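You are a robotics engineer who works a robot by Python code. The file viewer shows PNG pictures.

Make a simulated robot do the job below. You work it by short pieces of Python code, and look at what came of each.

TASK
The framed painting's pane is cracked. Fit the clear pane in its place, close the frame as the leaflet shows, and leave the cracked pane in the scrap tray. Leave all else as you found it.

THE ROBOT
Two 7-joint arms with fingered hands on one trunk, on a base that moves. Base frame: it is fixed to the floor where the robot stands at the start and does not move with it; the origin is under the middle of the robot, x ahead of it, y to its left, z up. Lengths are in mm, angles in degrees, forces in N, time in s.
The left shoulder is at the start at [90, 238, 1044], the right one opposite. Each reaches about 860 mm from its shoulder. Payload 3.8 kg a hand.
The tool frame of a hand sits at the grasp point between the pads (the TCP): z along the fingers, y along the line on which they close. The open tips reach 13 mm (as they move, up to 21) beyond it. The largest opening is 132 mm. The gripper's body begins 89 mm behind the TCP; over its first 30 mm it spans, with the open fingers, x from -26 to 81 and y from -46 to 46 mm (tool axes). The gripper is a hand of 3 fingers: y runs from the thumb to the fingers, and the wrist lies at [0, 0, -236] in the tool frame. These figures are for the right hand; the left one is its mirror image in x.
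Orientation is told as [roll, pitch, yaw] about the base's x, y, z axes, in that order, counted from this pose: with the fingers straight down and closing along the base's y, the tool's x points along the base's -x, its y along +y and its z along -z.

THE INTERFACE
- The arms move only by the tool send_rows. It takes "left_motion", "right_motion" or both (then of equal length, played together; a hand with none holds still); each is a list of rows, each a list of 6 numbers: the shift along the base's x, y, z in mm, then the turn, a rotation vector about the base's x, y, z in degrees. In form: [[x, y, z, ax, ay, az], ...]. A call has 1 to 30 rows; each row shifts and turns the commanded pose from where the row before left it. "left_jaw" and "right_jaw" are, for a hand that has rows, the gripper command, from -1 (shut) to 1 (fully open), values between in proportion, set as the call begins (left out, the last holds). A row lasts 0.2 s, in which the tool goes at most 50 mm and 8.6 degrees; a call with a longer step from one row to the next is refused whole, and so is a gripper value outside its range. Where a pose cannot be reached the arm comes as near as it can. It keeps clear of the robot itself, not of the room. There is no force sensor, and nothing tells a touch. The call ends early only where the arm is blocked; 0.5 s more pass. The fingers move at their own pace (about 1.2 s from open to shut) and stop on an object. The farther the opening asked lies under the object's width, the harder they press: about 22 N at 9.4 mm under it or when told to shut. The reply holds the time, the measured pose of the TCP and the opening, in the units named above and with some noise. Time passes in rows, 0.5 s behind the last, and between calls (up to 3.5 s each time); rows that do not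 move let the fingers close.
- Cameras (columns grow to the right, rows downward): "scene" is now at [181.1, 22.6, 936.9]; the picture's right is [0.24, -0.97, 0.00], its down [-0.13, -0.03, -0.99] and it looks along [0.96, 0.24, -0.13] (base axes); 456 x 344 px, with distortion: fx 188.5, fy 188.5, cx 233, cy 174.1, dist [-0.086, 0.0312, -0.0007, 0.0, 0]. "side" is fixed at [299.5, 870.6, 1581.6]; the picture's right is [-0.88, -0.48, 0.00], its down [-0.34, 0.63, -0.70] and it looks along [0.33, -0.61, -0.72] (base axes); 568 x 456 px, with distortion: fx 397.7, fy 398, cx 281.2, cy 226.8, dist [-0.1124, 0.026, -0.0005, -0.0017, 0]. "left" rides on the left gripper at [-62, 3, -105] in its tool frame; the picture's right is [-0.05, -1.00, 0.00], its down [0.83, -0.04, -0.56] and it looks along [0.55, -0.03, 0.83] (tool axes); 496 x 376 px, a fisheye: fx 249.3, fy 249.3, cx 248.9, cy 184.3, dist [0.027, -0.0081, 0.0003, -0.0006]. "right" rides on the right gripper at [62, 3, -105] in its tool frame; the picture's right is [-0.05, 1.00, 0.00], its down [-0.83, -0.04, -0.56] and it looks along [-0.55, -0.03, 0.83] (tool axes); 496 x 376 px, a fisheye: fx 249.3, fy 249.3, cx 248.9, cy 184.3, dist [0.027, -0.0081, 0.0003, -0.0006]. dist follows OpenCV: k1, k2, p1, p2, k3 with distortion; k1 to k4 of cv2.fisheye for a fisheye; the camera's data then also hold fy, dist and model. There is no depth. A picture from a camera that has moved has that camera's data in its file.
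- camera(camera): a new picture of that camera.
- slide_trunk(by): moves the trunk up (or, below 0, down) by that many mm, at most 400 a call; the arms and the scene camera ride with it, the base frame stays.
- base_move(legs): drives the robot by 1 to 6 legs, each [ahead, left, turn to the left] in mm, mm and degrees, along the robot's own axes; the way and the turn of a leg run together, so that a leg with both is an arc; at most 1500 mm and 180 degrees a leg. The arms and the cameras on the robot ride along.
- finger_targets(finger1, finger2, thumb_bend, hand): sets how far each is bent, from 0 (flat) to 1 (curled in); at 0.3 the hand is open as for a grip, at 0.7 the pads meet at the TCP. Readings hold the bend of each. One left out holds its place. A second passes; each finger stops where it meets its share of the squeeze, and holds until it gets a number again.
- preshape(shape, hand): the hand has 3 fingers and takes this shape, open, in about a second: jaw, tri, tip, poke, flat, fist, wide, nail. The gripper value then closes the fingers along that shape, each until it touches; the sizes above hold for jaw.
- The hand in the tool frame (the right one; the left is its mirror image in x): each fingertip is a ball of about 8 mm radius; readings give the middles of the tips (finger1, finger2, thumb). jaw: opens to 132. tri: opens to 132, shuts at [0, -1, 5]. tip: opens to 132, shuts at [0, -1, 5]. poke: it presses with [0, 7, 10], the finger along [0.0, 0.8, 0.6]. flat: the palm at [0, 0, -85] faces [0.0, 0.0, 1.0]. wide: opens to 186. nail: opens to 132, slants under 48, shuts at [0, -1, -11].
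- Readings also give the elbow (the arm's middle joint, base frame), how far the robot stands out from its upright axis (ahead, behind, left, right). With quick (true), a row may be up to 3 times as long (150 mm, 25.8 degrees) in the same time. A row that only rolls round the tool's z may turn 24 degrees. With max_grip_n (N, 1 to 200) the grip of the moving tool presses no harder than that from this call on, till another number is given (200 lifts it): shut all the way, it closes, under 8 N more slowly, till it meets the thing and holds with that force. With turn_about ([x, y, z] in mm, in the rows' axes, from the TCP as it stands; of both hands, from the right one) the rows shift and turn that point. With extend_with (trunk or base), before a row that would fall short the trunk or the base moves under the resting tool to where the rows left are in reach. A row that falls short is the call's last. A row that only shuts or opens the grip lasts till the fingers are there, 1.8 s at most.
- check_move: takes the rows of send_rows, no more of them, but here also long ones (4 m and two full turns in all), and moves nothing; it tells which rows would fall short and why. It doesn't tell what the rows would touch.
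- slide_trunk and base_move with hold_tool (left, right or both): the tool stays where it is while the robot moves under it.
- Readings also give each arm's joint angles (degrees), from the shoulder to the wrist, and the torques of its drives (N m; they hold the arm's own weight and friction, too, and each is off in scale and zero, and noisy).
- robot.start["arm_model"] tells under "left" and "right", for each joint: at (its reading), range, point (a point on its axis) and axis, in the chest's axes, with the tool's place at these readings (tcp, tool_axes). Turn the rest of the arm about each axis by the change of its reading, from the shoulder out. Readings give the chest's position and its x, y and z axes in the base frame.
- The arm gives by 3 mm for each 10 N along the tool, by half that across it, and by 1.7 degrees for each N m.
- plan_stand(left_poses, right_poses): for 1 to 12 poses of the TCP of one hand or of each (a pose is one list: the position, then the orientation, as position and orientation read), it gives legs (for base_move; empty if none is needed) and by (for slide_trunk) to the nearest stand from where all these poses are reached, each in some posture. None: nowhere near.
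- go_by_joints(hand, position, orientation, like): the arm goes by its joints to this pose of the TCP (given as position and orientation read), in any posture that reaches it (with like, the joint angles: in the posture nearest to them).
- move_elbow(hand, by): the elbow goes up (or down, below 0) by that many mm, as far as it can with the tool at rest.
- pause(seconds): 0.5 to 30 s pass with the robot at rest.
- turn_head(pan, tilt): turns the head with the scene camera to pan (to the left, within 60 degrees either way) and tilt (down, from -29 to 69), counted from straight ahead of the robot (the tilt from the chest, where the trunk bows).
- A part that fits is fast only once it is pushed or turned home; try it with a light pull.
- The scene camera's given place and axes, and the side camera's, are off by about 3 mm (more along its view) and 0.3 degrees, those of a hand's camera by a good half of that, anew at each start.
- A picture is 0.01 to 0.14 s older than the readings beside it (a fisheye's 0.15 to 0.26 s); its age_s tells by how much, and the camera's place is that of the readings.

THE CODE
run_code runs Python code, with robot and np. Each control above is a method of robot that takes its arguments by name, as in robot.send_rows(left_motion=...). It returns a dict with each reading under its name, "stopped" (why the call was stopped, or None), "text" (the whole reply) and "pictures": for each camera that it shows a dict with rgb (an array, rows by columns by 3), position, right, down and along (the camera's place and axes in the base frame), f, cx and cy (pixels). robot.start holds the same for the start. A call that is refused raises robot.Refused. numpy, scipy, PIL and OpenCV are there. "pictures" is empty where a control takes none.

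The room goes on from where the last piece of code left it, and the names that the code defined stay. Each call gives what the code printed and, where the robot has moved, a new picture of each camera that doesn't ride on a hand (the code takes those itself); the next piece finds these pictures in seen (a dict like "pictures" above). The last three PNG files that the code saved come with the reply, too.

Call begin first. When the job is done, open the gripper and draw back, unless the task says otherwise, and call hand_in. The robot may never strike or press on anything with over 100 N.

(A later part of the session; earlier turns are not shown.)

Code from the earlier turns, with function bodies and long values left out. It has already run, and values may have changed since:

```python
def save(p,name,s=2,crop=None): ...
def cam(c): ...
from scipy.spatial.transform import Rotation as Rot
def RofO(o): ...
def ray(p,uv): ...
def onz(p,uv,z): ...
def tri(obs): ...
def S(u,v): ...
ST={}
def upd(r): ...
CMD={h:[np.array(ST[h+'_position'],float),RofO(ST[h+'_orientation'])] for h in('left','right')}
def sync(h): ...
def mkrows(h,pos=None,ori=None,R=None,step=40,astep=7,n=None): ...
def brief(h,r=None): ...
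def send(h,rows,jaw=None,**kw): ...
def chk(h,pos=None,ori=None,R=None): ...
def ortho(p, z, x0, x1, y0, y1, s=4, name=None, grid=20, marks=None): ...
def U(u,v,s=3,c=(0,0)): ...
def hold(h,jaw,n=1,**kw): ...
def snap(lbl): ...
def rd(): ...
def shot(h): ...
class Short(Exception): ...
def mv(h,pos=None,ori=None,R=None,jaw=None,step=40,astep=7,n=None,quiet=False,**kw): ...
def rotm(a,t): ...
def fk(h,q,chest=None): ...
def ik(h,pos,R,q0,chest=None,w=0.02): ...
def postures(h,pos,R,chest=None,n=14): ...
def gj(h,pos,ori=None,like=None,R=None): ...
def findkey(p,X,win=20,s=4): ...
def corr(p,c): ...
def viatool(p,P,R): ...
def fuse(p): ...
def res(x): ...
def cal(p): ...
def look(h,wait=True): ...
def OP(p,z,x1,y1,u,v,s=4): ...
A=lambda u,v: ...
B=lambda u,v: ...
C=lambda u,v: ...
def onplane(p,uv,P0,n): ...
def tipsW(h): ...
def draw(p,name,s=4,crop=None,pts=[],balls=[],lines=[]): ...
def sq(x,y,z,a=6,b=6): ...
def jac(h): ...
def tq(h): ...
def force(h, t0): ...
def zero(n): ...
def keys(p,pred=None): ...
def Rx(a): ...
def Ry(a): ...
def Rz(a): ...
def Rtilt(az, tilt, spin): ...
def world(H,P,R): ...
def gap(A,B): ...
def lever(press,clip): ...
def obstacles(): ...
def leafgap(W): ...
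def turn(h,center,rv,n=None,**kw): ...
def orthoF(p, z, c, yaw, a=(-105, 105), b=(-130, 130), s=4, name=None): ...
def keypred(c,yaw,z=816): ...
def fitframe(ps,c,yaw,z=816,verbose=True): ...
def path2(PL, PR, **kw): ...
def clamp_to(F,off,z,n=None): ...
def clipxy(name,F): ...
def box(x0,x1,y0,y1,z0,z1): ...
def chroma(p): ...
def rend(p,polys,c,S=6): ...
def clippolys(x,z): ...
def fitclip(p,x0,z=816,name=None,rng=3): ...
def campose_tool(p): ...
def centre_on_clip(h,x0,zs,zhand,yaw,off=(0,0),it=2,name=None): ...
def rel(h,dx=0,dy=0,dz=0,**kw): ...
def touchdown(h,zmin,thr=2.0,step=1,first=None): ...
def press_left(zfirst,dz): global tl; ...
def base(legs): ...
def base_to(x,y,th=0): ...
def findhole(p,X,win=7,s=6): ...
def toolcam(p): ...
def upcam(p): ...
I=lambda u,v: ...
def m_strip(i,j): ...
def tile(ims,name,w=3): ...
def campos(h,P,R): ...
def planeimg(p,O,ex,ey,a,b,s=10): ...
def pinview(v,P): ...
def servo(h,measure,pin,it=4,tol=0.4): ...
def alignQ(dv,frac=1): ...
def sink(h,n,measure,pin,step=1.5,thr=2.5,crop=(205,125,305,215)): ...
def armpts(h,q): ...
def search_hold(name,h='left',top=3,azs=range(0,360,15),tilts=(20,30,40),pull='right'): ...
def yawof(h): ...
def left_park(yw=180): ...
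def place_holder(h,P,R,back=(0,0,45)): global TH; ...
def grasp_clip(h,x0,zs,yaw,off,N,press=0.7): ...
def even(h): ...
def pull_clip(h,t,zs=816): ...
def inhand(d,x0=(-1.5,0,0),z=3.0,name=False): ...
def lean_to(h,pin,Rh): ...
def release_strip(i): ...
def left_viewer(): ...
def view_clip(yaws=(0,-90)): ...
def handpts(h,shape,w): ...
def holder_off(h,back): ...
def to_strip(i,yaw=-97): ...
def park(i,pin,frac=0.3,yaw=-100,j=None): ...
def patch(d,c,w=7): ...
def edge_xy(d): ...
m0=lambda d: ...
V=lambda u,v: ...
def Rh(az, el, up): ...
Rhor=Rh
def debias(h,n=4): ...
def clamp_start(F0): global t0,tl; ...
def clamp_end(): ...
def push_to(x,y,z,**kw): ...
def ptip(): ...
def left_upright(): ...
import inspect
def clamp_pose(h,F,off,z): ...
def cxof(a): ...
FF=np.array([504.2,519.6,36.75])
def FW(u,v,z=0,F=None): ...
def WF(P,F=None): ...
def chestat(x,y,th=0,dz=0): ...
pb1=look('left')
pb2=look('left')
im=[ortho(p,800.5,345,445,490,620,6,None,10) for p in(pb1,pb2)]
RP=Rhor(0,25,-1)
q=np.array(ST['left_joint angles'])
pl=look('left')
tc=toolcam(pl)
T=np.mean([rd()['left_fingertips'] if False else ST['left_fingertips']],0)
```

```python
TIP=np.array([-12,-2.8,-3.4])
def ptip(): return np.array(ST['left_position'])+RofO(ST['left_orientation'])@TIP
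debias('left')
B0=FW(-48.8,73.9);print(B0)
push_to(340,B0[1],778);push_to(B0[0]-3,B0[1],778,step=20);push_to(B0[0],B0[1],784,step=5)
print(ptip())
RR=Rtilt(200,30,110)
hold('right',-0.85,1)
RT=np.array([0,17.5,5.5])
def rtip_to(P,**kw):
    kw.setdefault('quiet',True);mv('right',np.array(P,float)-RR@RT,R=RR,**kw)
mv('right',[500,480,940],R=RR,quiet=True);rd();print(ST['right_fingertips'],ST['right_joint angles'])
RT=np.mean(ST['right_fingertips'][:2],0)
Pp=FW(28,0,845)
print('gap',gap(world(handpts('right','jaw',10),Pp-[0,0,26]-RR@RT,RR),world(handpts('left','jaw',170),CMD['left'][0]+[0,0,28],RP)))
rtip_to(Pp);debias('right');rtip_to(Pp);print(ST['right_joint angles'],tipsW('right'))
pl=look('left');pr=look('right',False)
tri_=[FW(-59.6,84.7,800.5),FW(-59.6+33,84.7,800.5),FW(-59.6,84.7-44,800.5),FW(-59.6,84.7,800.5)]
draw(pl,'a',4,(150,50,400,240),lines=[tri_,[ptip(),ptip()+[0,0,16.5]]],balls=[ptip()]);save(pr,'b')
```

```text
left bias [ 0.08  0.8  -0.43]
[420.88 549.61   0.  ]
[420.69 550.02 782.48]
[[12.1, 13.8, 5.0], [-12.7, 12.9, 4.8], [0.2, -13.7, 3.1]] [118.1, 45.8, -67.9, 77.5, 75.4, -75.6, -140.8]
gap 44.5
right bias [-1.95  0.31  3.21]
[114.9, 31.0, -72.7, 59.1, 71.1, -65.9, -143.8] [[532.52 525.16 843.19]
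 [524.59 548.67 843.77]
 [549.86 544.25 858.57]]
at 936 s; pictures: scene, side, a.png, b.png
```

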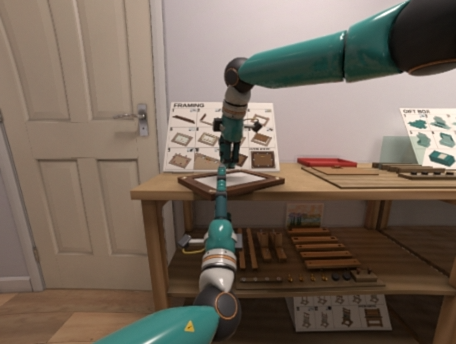

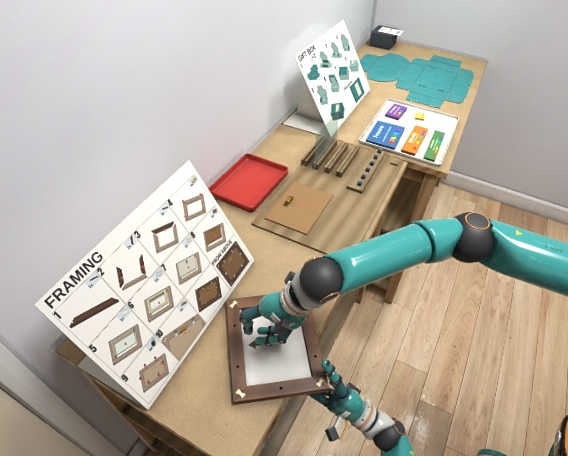

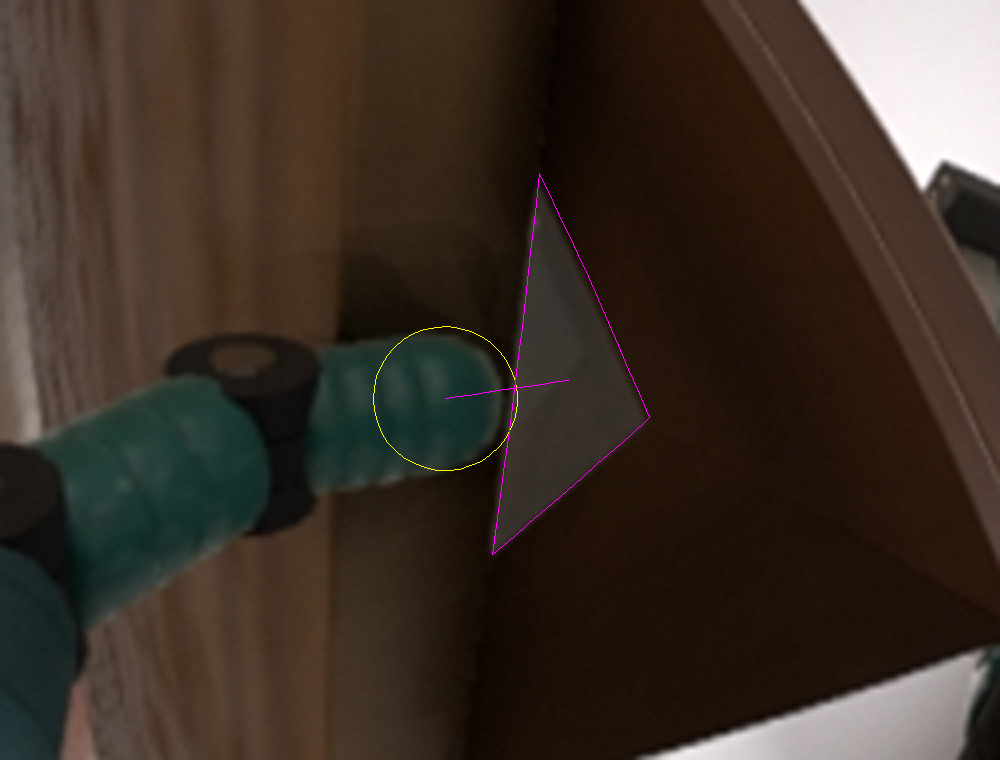

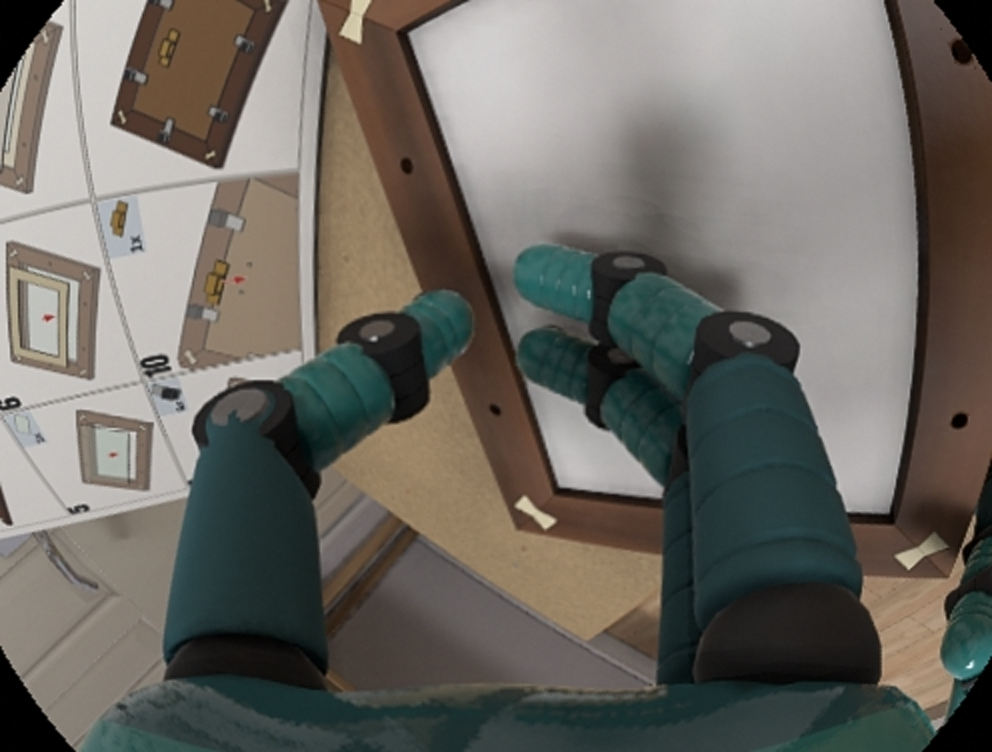

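```python
def rtip(): return np.array(ST['right_position'])+RofO(ST['right_orientation'])@RT
rtip_to(FW(28,0,826),step=8);rtip_to(FW(28,0,823));tR=tq('right')
for z in(821,820,819,818,817,816,815):
    rtip_to(FW(28,0,z));f=force('right',tR);print(z,rtip(),tipsW('right')[:2,2],f)
    if f[2]<-2.5:break
pr0=look('right');save(pr0,'b')
```

```text
821 [527.35 537.62 818.68] [818.39 818.97] [ 2.49  1.94 -1.76]
820 [527.85 535.92 817.88] [817.59 818.17] [ 0.88  1.08 -1.35]
819 [527.75 535.92 817.68] [817.39 817.78] [ 1.17  1.27 -2.4 ]
818 [528.75 537.02 818.58] [819.4  818.68] [-0.59  0.2  -1.87]
817 [528.86 537.4  818.68] [819.52 818.76] [ 0.41  2.01 -4.13]
at 940 s; pictures: scene, side, b.png
```

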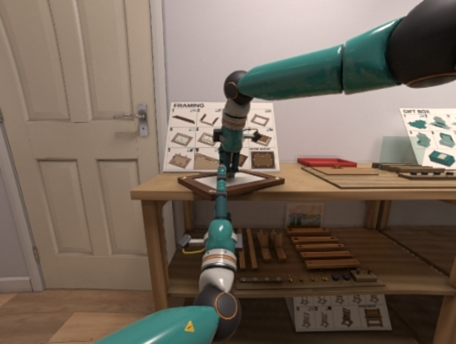

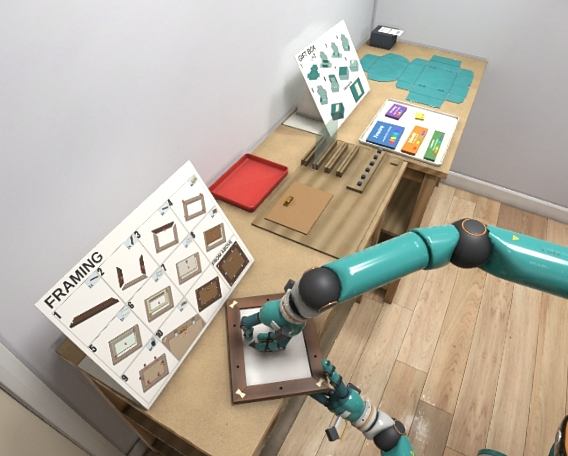

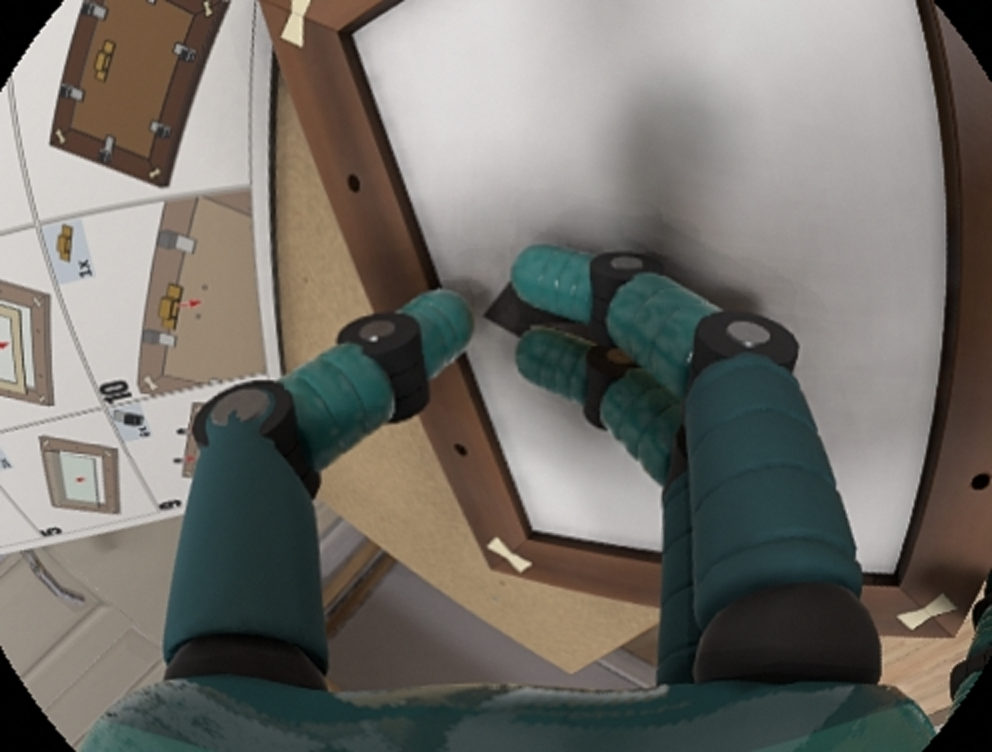

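```python
rtip_to(FW(28,0,826));rtip_to(FW(28,0,823));tR=tq('right')
def corner_views(name):
    pl=look('left');pr=look('right',False)
    a=draw(pl,None,4,(200,70,370,220));b=draw(pr,None,4,(326,190,496,340))
    return np.hstack([a,b]),pl,pr
ims=[];push_to(B0[0],B0[1],790);tL=tq('left')
for z in(795,799,802,805):
    push_to(B0[0],B0[1],z,step=2);im,pl,pr=corner_views(None);ims.append(im)
    print(z,ptip(),force('left',tL),'R',rtip(),force('right',tR))
tile(ims[:2],'a',1);tile(ims[2:],'b',1)
```

```text
795 [421.02 549.53 795.29] [ 1.31 -0.25  0.26] R [526.95 536.84 821.88] [0.27 0.49 0.06]
799 [420.49 548.12 798.48] [ 0.9  -0.58  1.09] R [526.95 536.84 821.88] [0.39 0.51 0.08]
802 [421.49 547.82 802.38] [-0.51  0.21  0.44] R [526.85 536.84 821.98] [ 0.25  0.55 -0.02]
805 [420.59 548.62 804.68] [ 0.67 -0.01  0.89] R [526.95 536.84 821.98] [0.27 0.45 0.04]
at 948 s; pictures: scene, side, a.png, b.png
```

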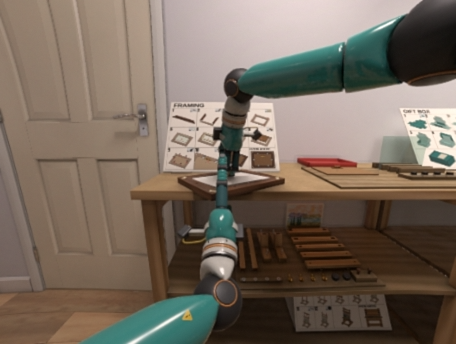

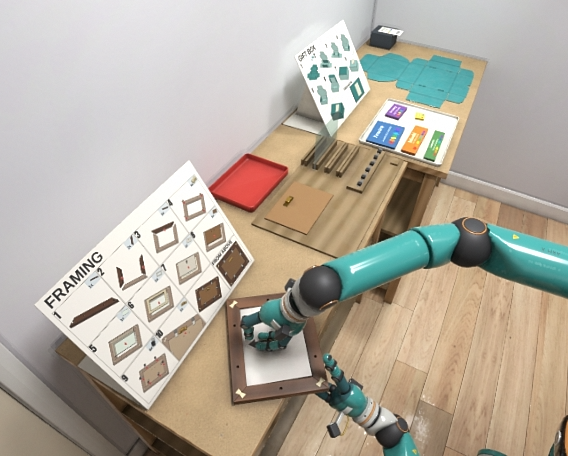

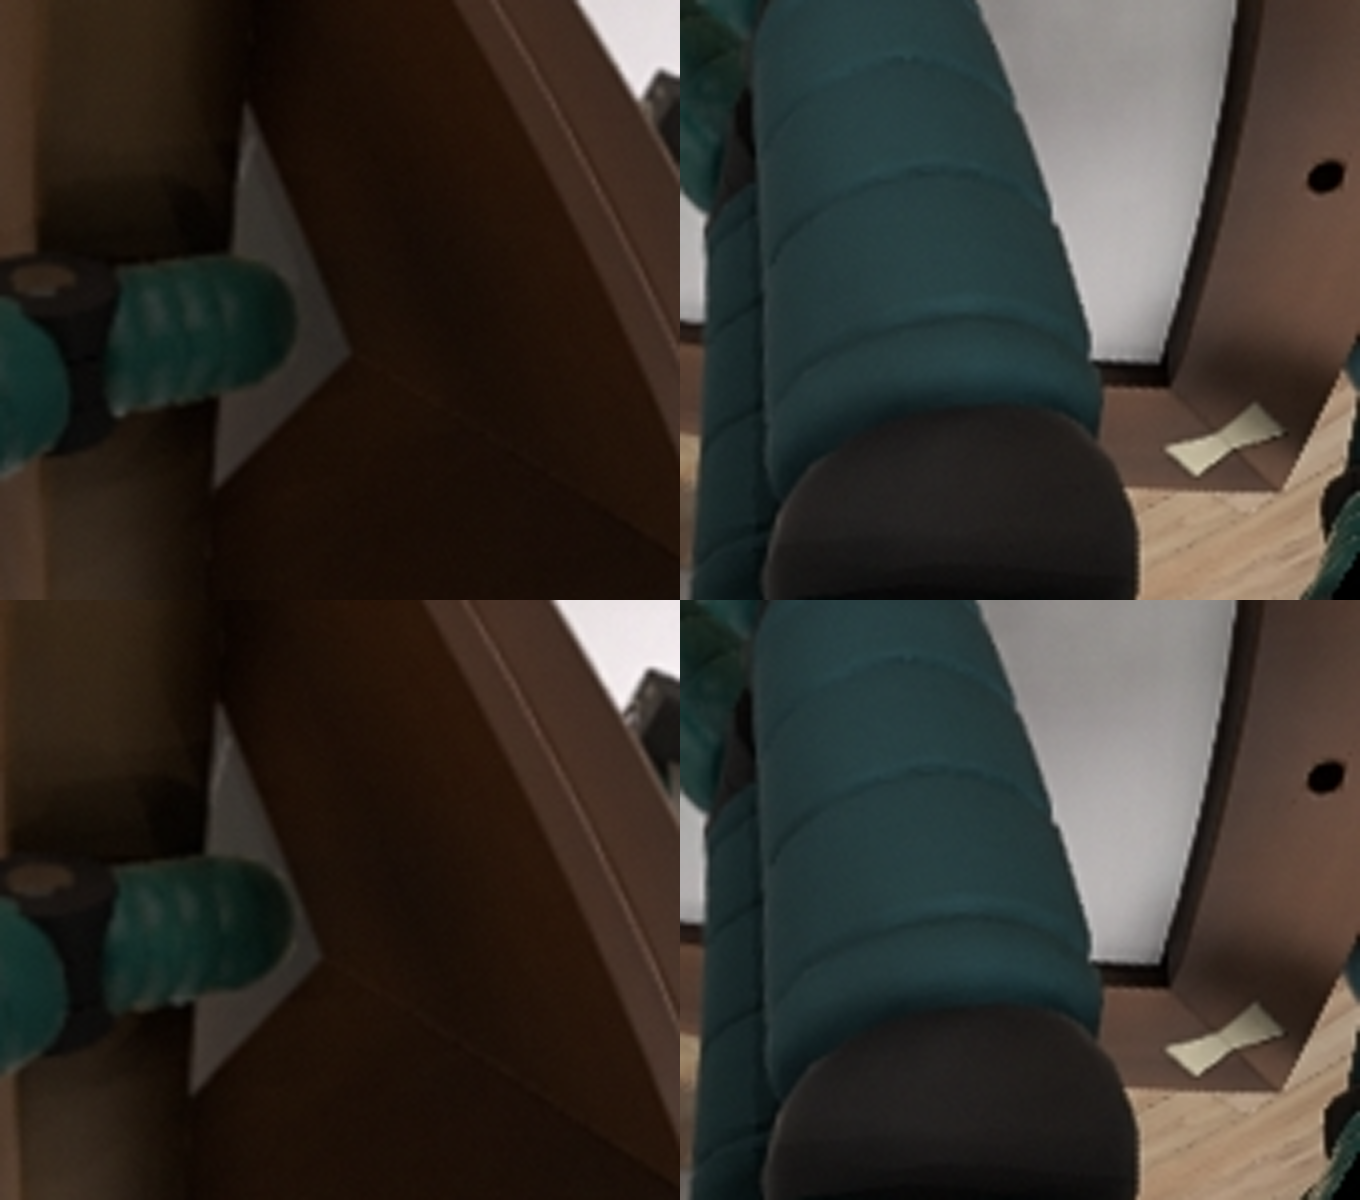

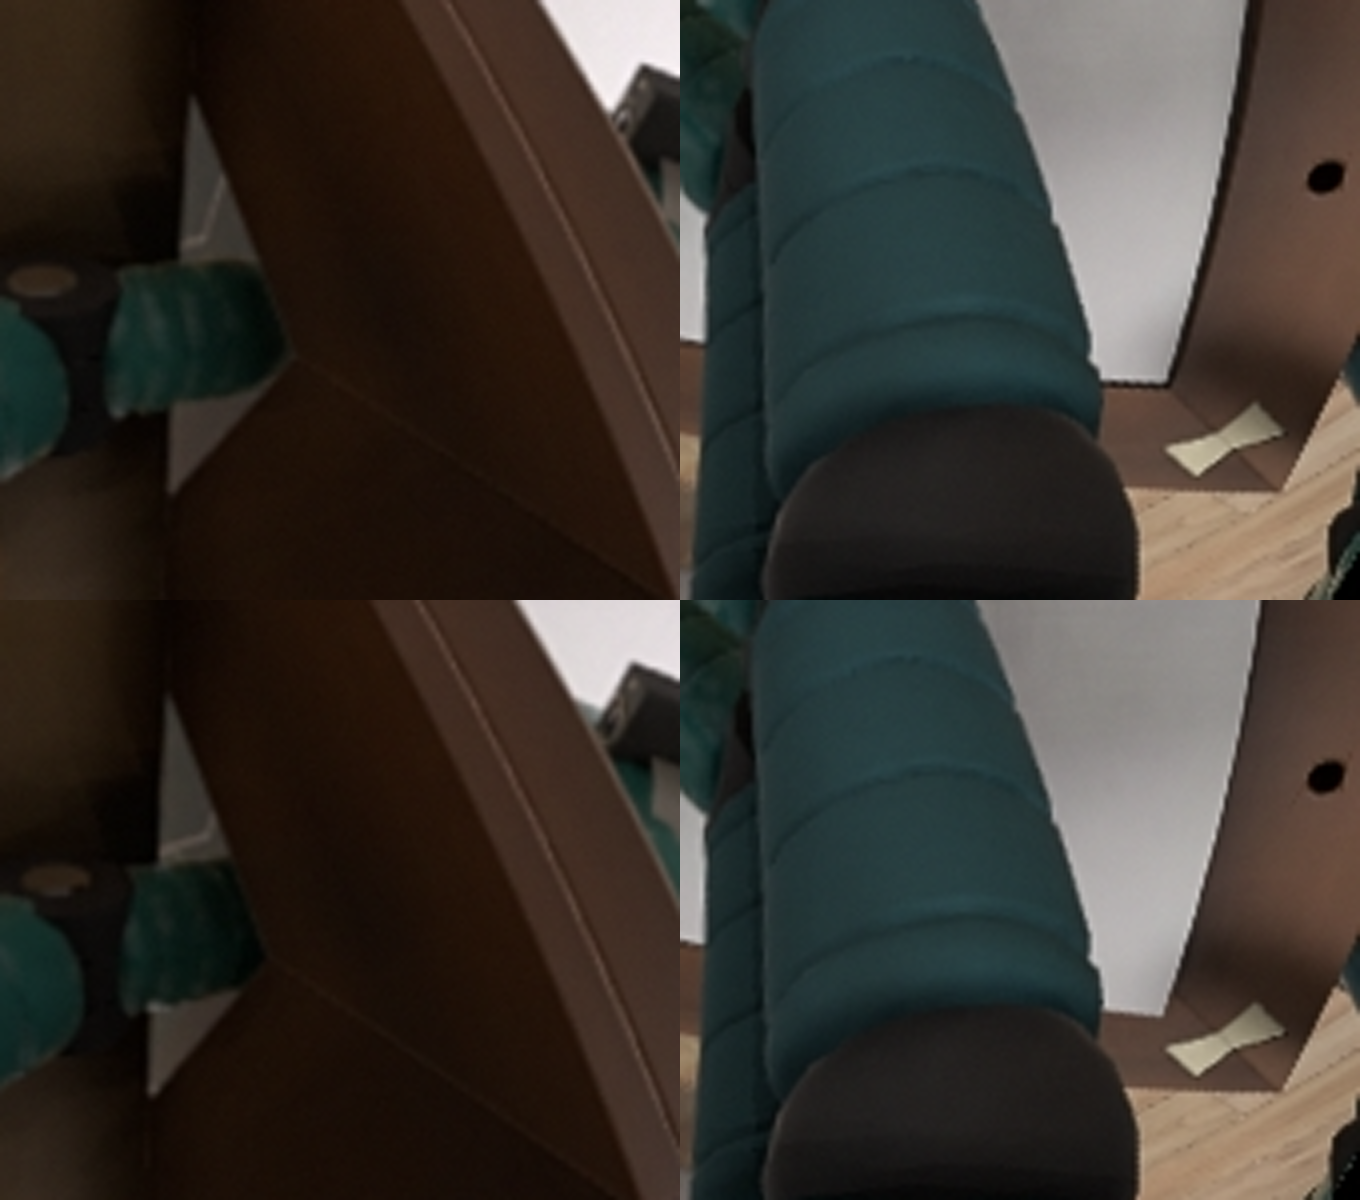

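```python
ims=[]
for z in(808,810.5):
    push_to(B0[0],B0[1]+0.5,z,step=1.5);im,pl,pr=corner_views(None);ims.append(im)
    print(z,ptip(),force('left',tL),'R',rtip(),force('right',tR))
tile(ims,'a',1)
rect=lambda z0,z1,du=0:[FW(-65+du,-90,z0),FW(-65+du,90,z0),FW(65+du,90,z1),FW(65+du,-90,z1),FW(-65+du,-90,z0)]
draw(pr,'b',3,lines=[rect(824,810.7)])
```

```text
808 [420.22 549.43 806.19] [ 1.13 -0.35  1.15] R [527.55 537.94 822.48] [-0.88 -0.24  0.23]
810.5 [420.12 548.63 808.89] [0.01 0.02 2.06] R [527.55 537.62 822.68] [ 2.34  1.41 -3.17]
at 952 s; pictures: scene, side, a.png, b.png
```

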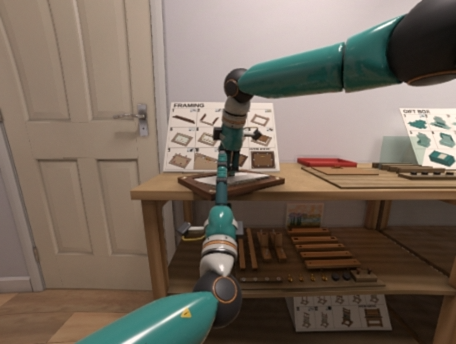

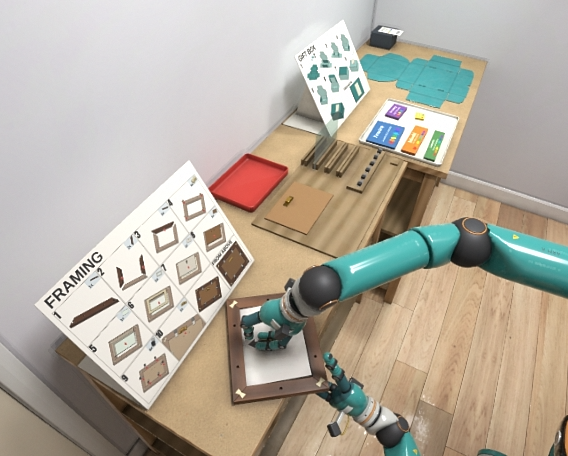

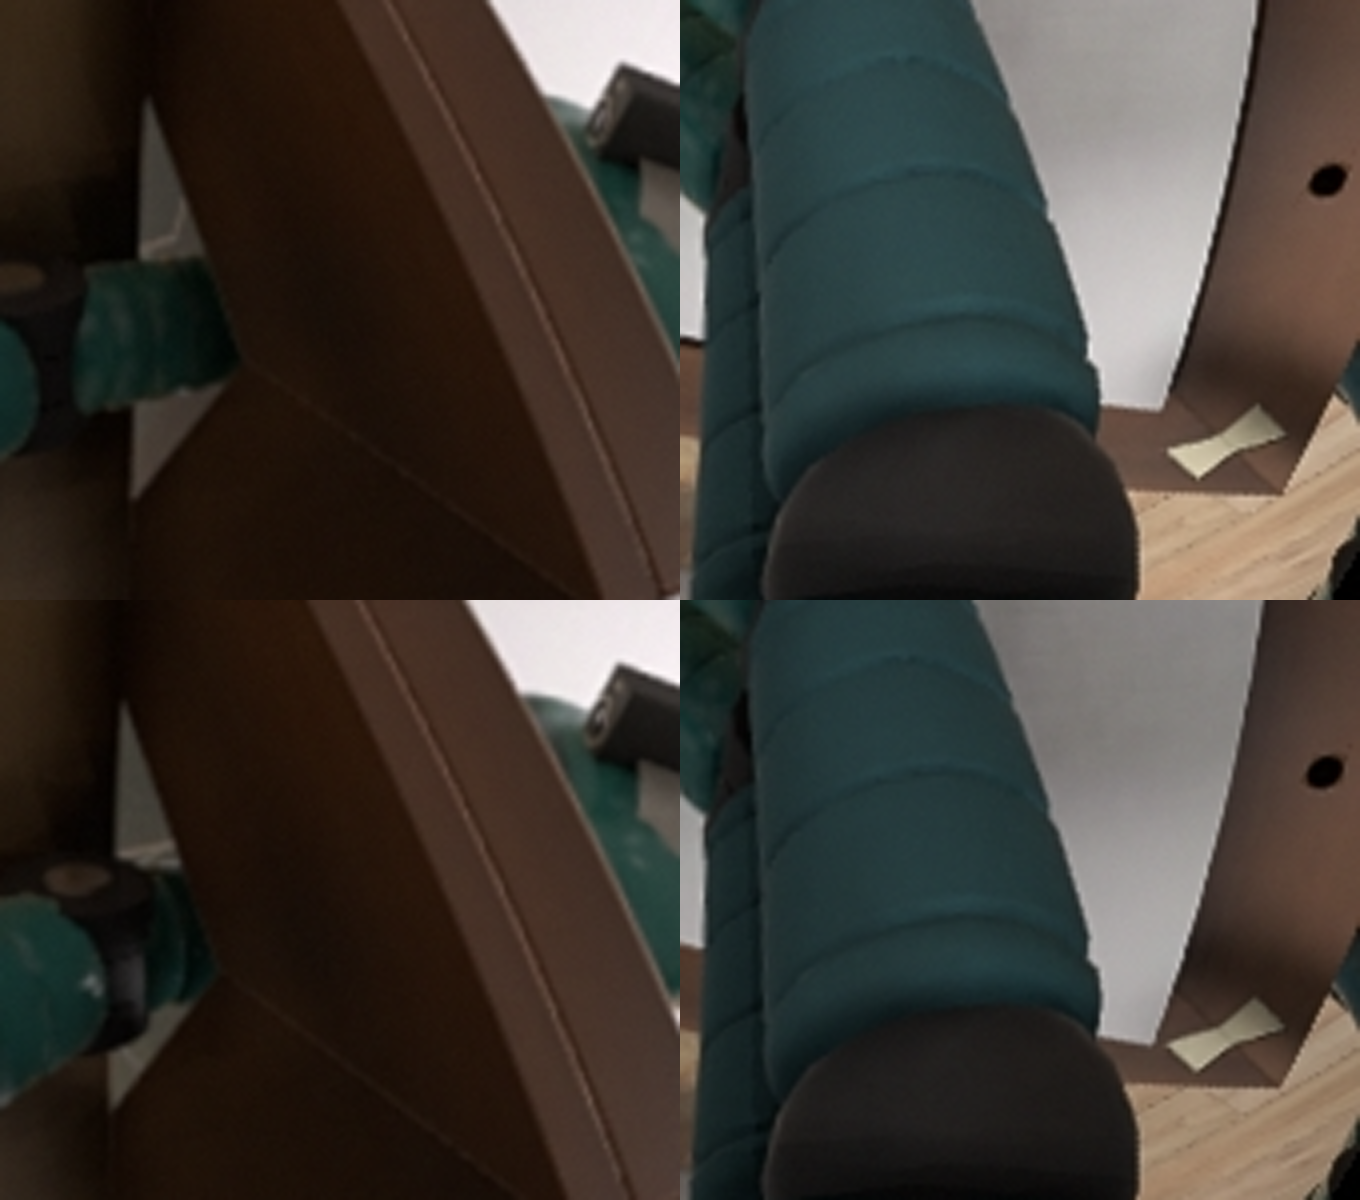

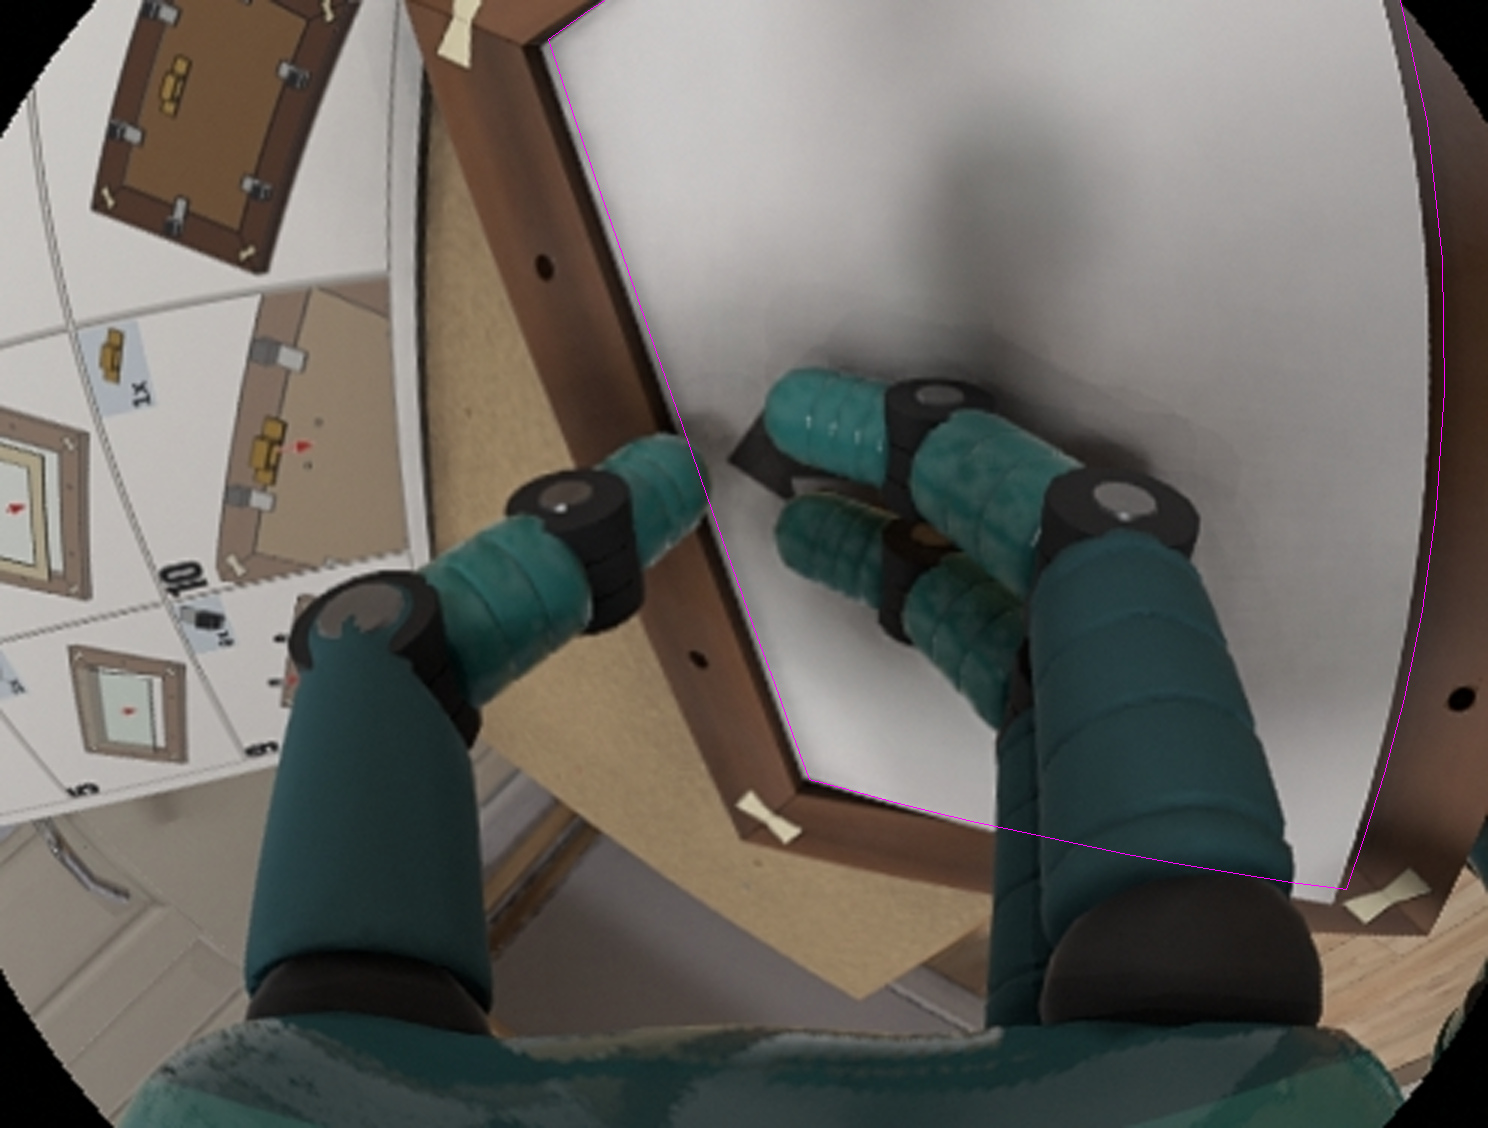

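```python
pl=look('left');pr=look('right',False)
print(ST['left_fingertips'],ST['left_bend'],tipsW('left'),ST['left_position'],force('left',tL),force('right',tR))
save(pl,'a',3)
ps=cam('scene');save(ps,'b',8,(170,150,300,220))
pd=cam('side');save(pd,'c',7,(210,270,370,420))
```

```text
[[-12.2, -4.2, -0.7], [12.5, 66.2, 4.7], [0.7, -93.0, -5.7]] [0.76, 0.35, 0.24] [[421.84 548.92 811.18]
 [456.57 523.93 749.82]
 [379.44 536.38 889.42]] [424.2, 536.7, 807.7] [ 1.47 -0.33  2.02] [-0.94 -0.4  -1.7 ]
at 953 s; pictures: scene, side, a.png, b.png, c.png
```

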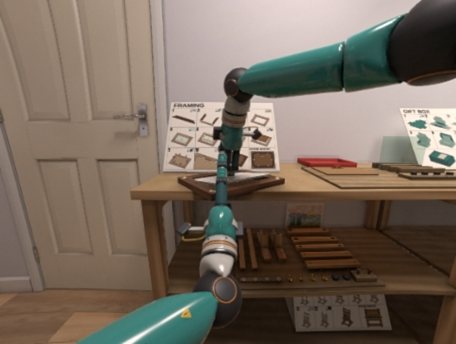

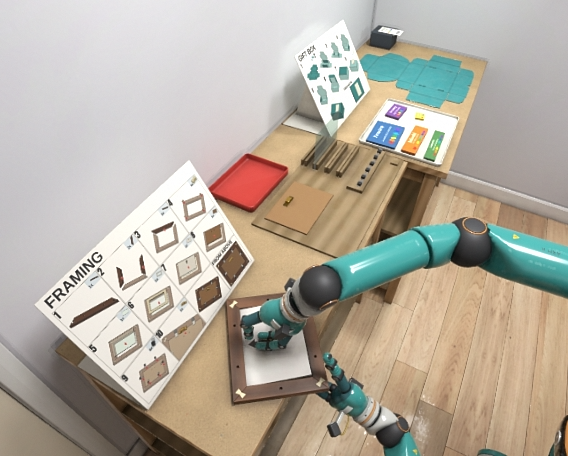

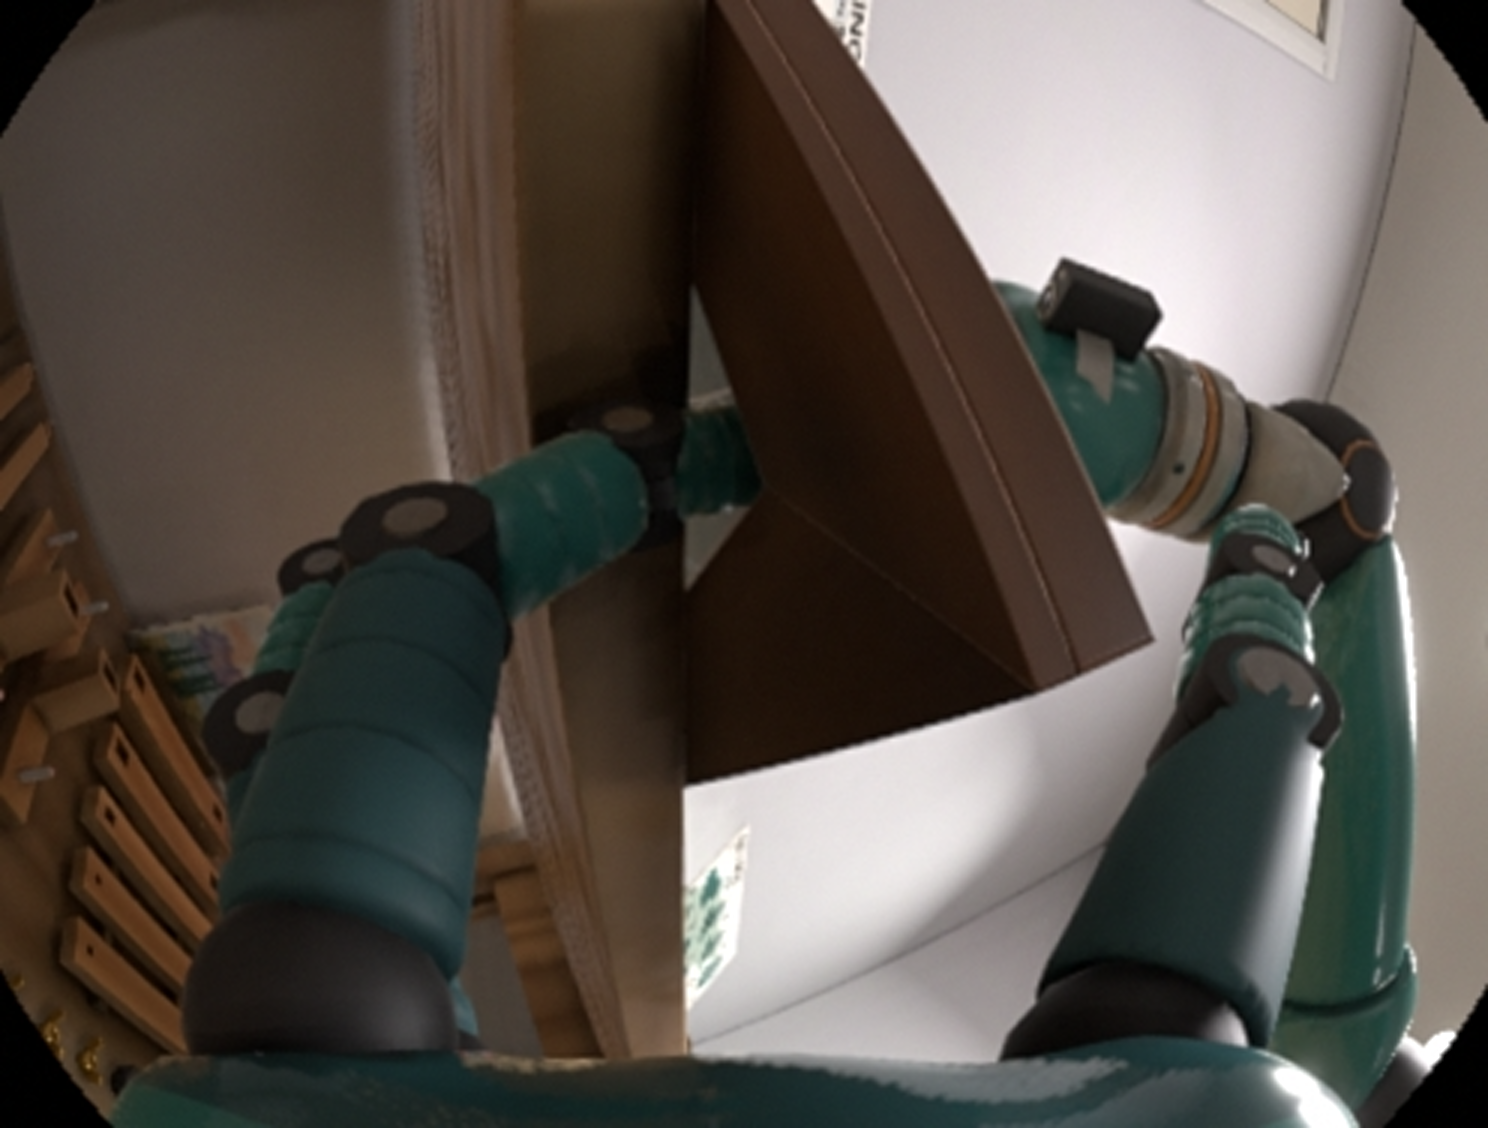

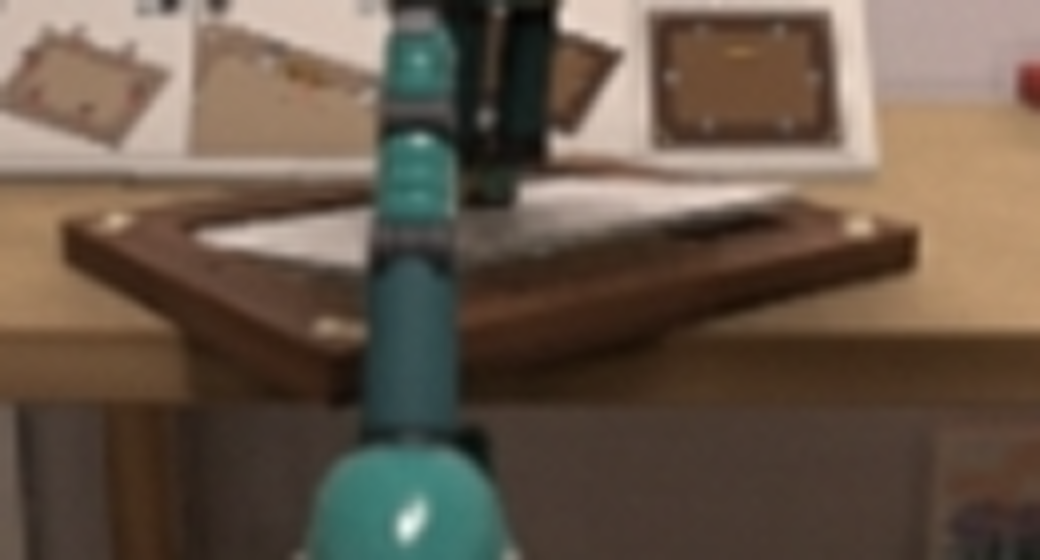

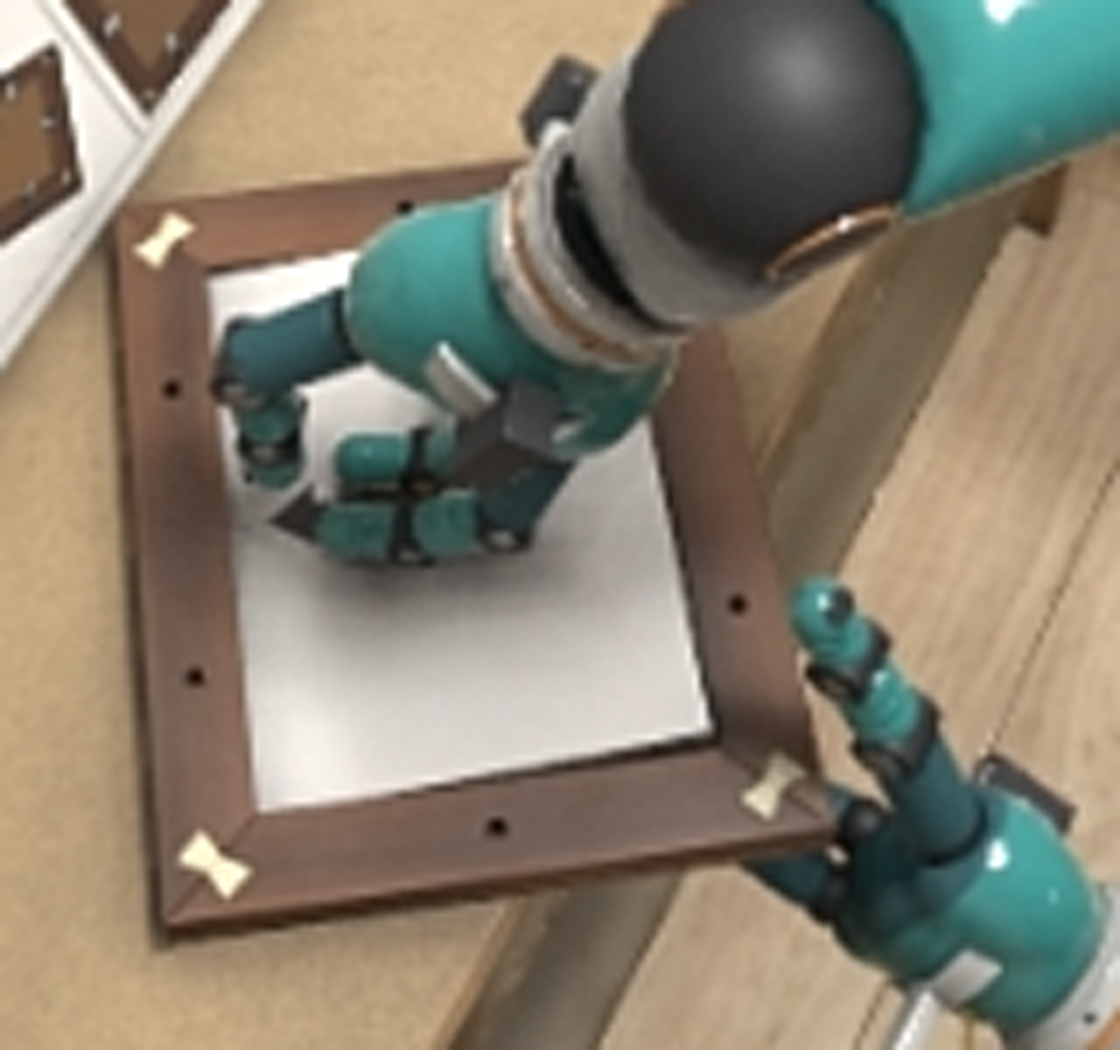

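```python
uh=Rz(FF[2])@[1,0,0];vh=Rz(FF[2])@[0,1,0]
PL0,RL0=CMD['left'][0].copy(),CMD['left'][1].copy();PR0=CMD['right'][0].copy()
piv=np.array([420.9,549.3,803.])
def Lpose(th,du,dz=0):
    Rt=Rot.from_rotvec(-vh*th,degrees=True).as_matrix()
    return piv+Rt@(PL0-piv)-uh*du+[0,0,dz],Rt@RL0
print(ik('left',*Lpose(10,1.5),np.array(ST['left_joint angles'])))
rel('right',dz=-0.8);PR0=CMD['right'][0].copy()
def state(tag=''):
    pl=look('left');pr=look('right',False)
    print(tag,'Ltip',WF(tipsW('left')[0]),'fL',force('left',tL),'Rtip',WF(rtip()),'fR',force('right',tR))
    o=orthoF(pr,812,FF[:2],FF[2],a=(-100,100),b=(-100,125),s=4)
    return pl,pr,o
pl,pr,o0=state()
path2([Lpose(10*s,1.5*s) for s in(.2,.4,.6)],[(PR0-uh*5*s,RR) for s in(.2,.4,.6)])
pl,pr,o1=state();tile([o0,o1],'a',2);save(pl,'b',4,(150,60,380,230));save(pr,'c',3)
```

```text
(array([ 59.03,  17.78, -57.1 ,  71.02, -98.55, -71.1 , -65.34]), np.float64(0.0015662950411251433), np.float64(40.77585231963357))
 Ltip [-48.84  73.19 811.69] fL [ 1.52 -0.26  2.48] Rtip [ 28.29   1.36 823.08] fR [-0.73 -0.1  -2.91]
 Ltip [-48.95  73.39 809.12] fL [2.37 0.4  1.19] Rtip [ 25.95  -0.26 823.58] fR [ 1.34  1.18 -4.71]
at 956 s; pictures: scene, side, a.png, b.png, c.png
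```

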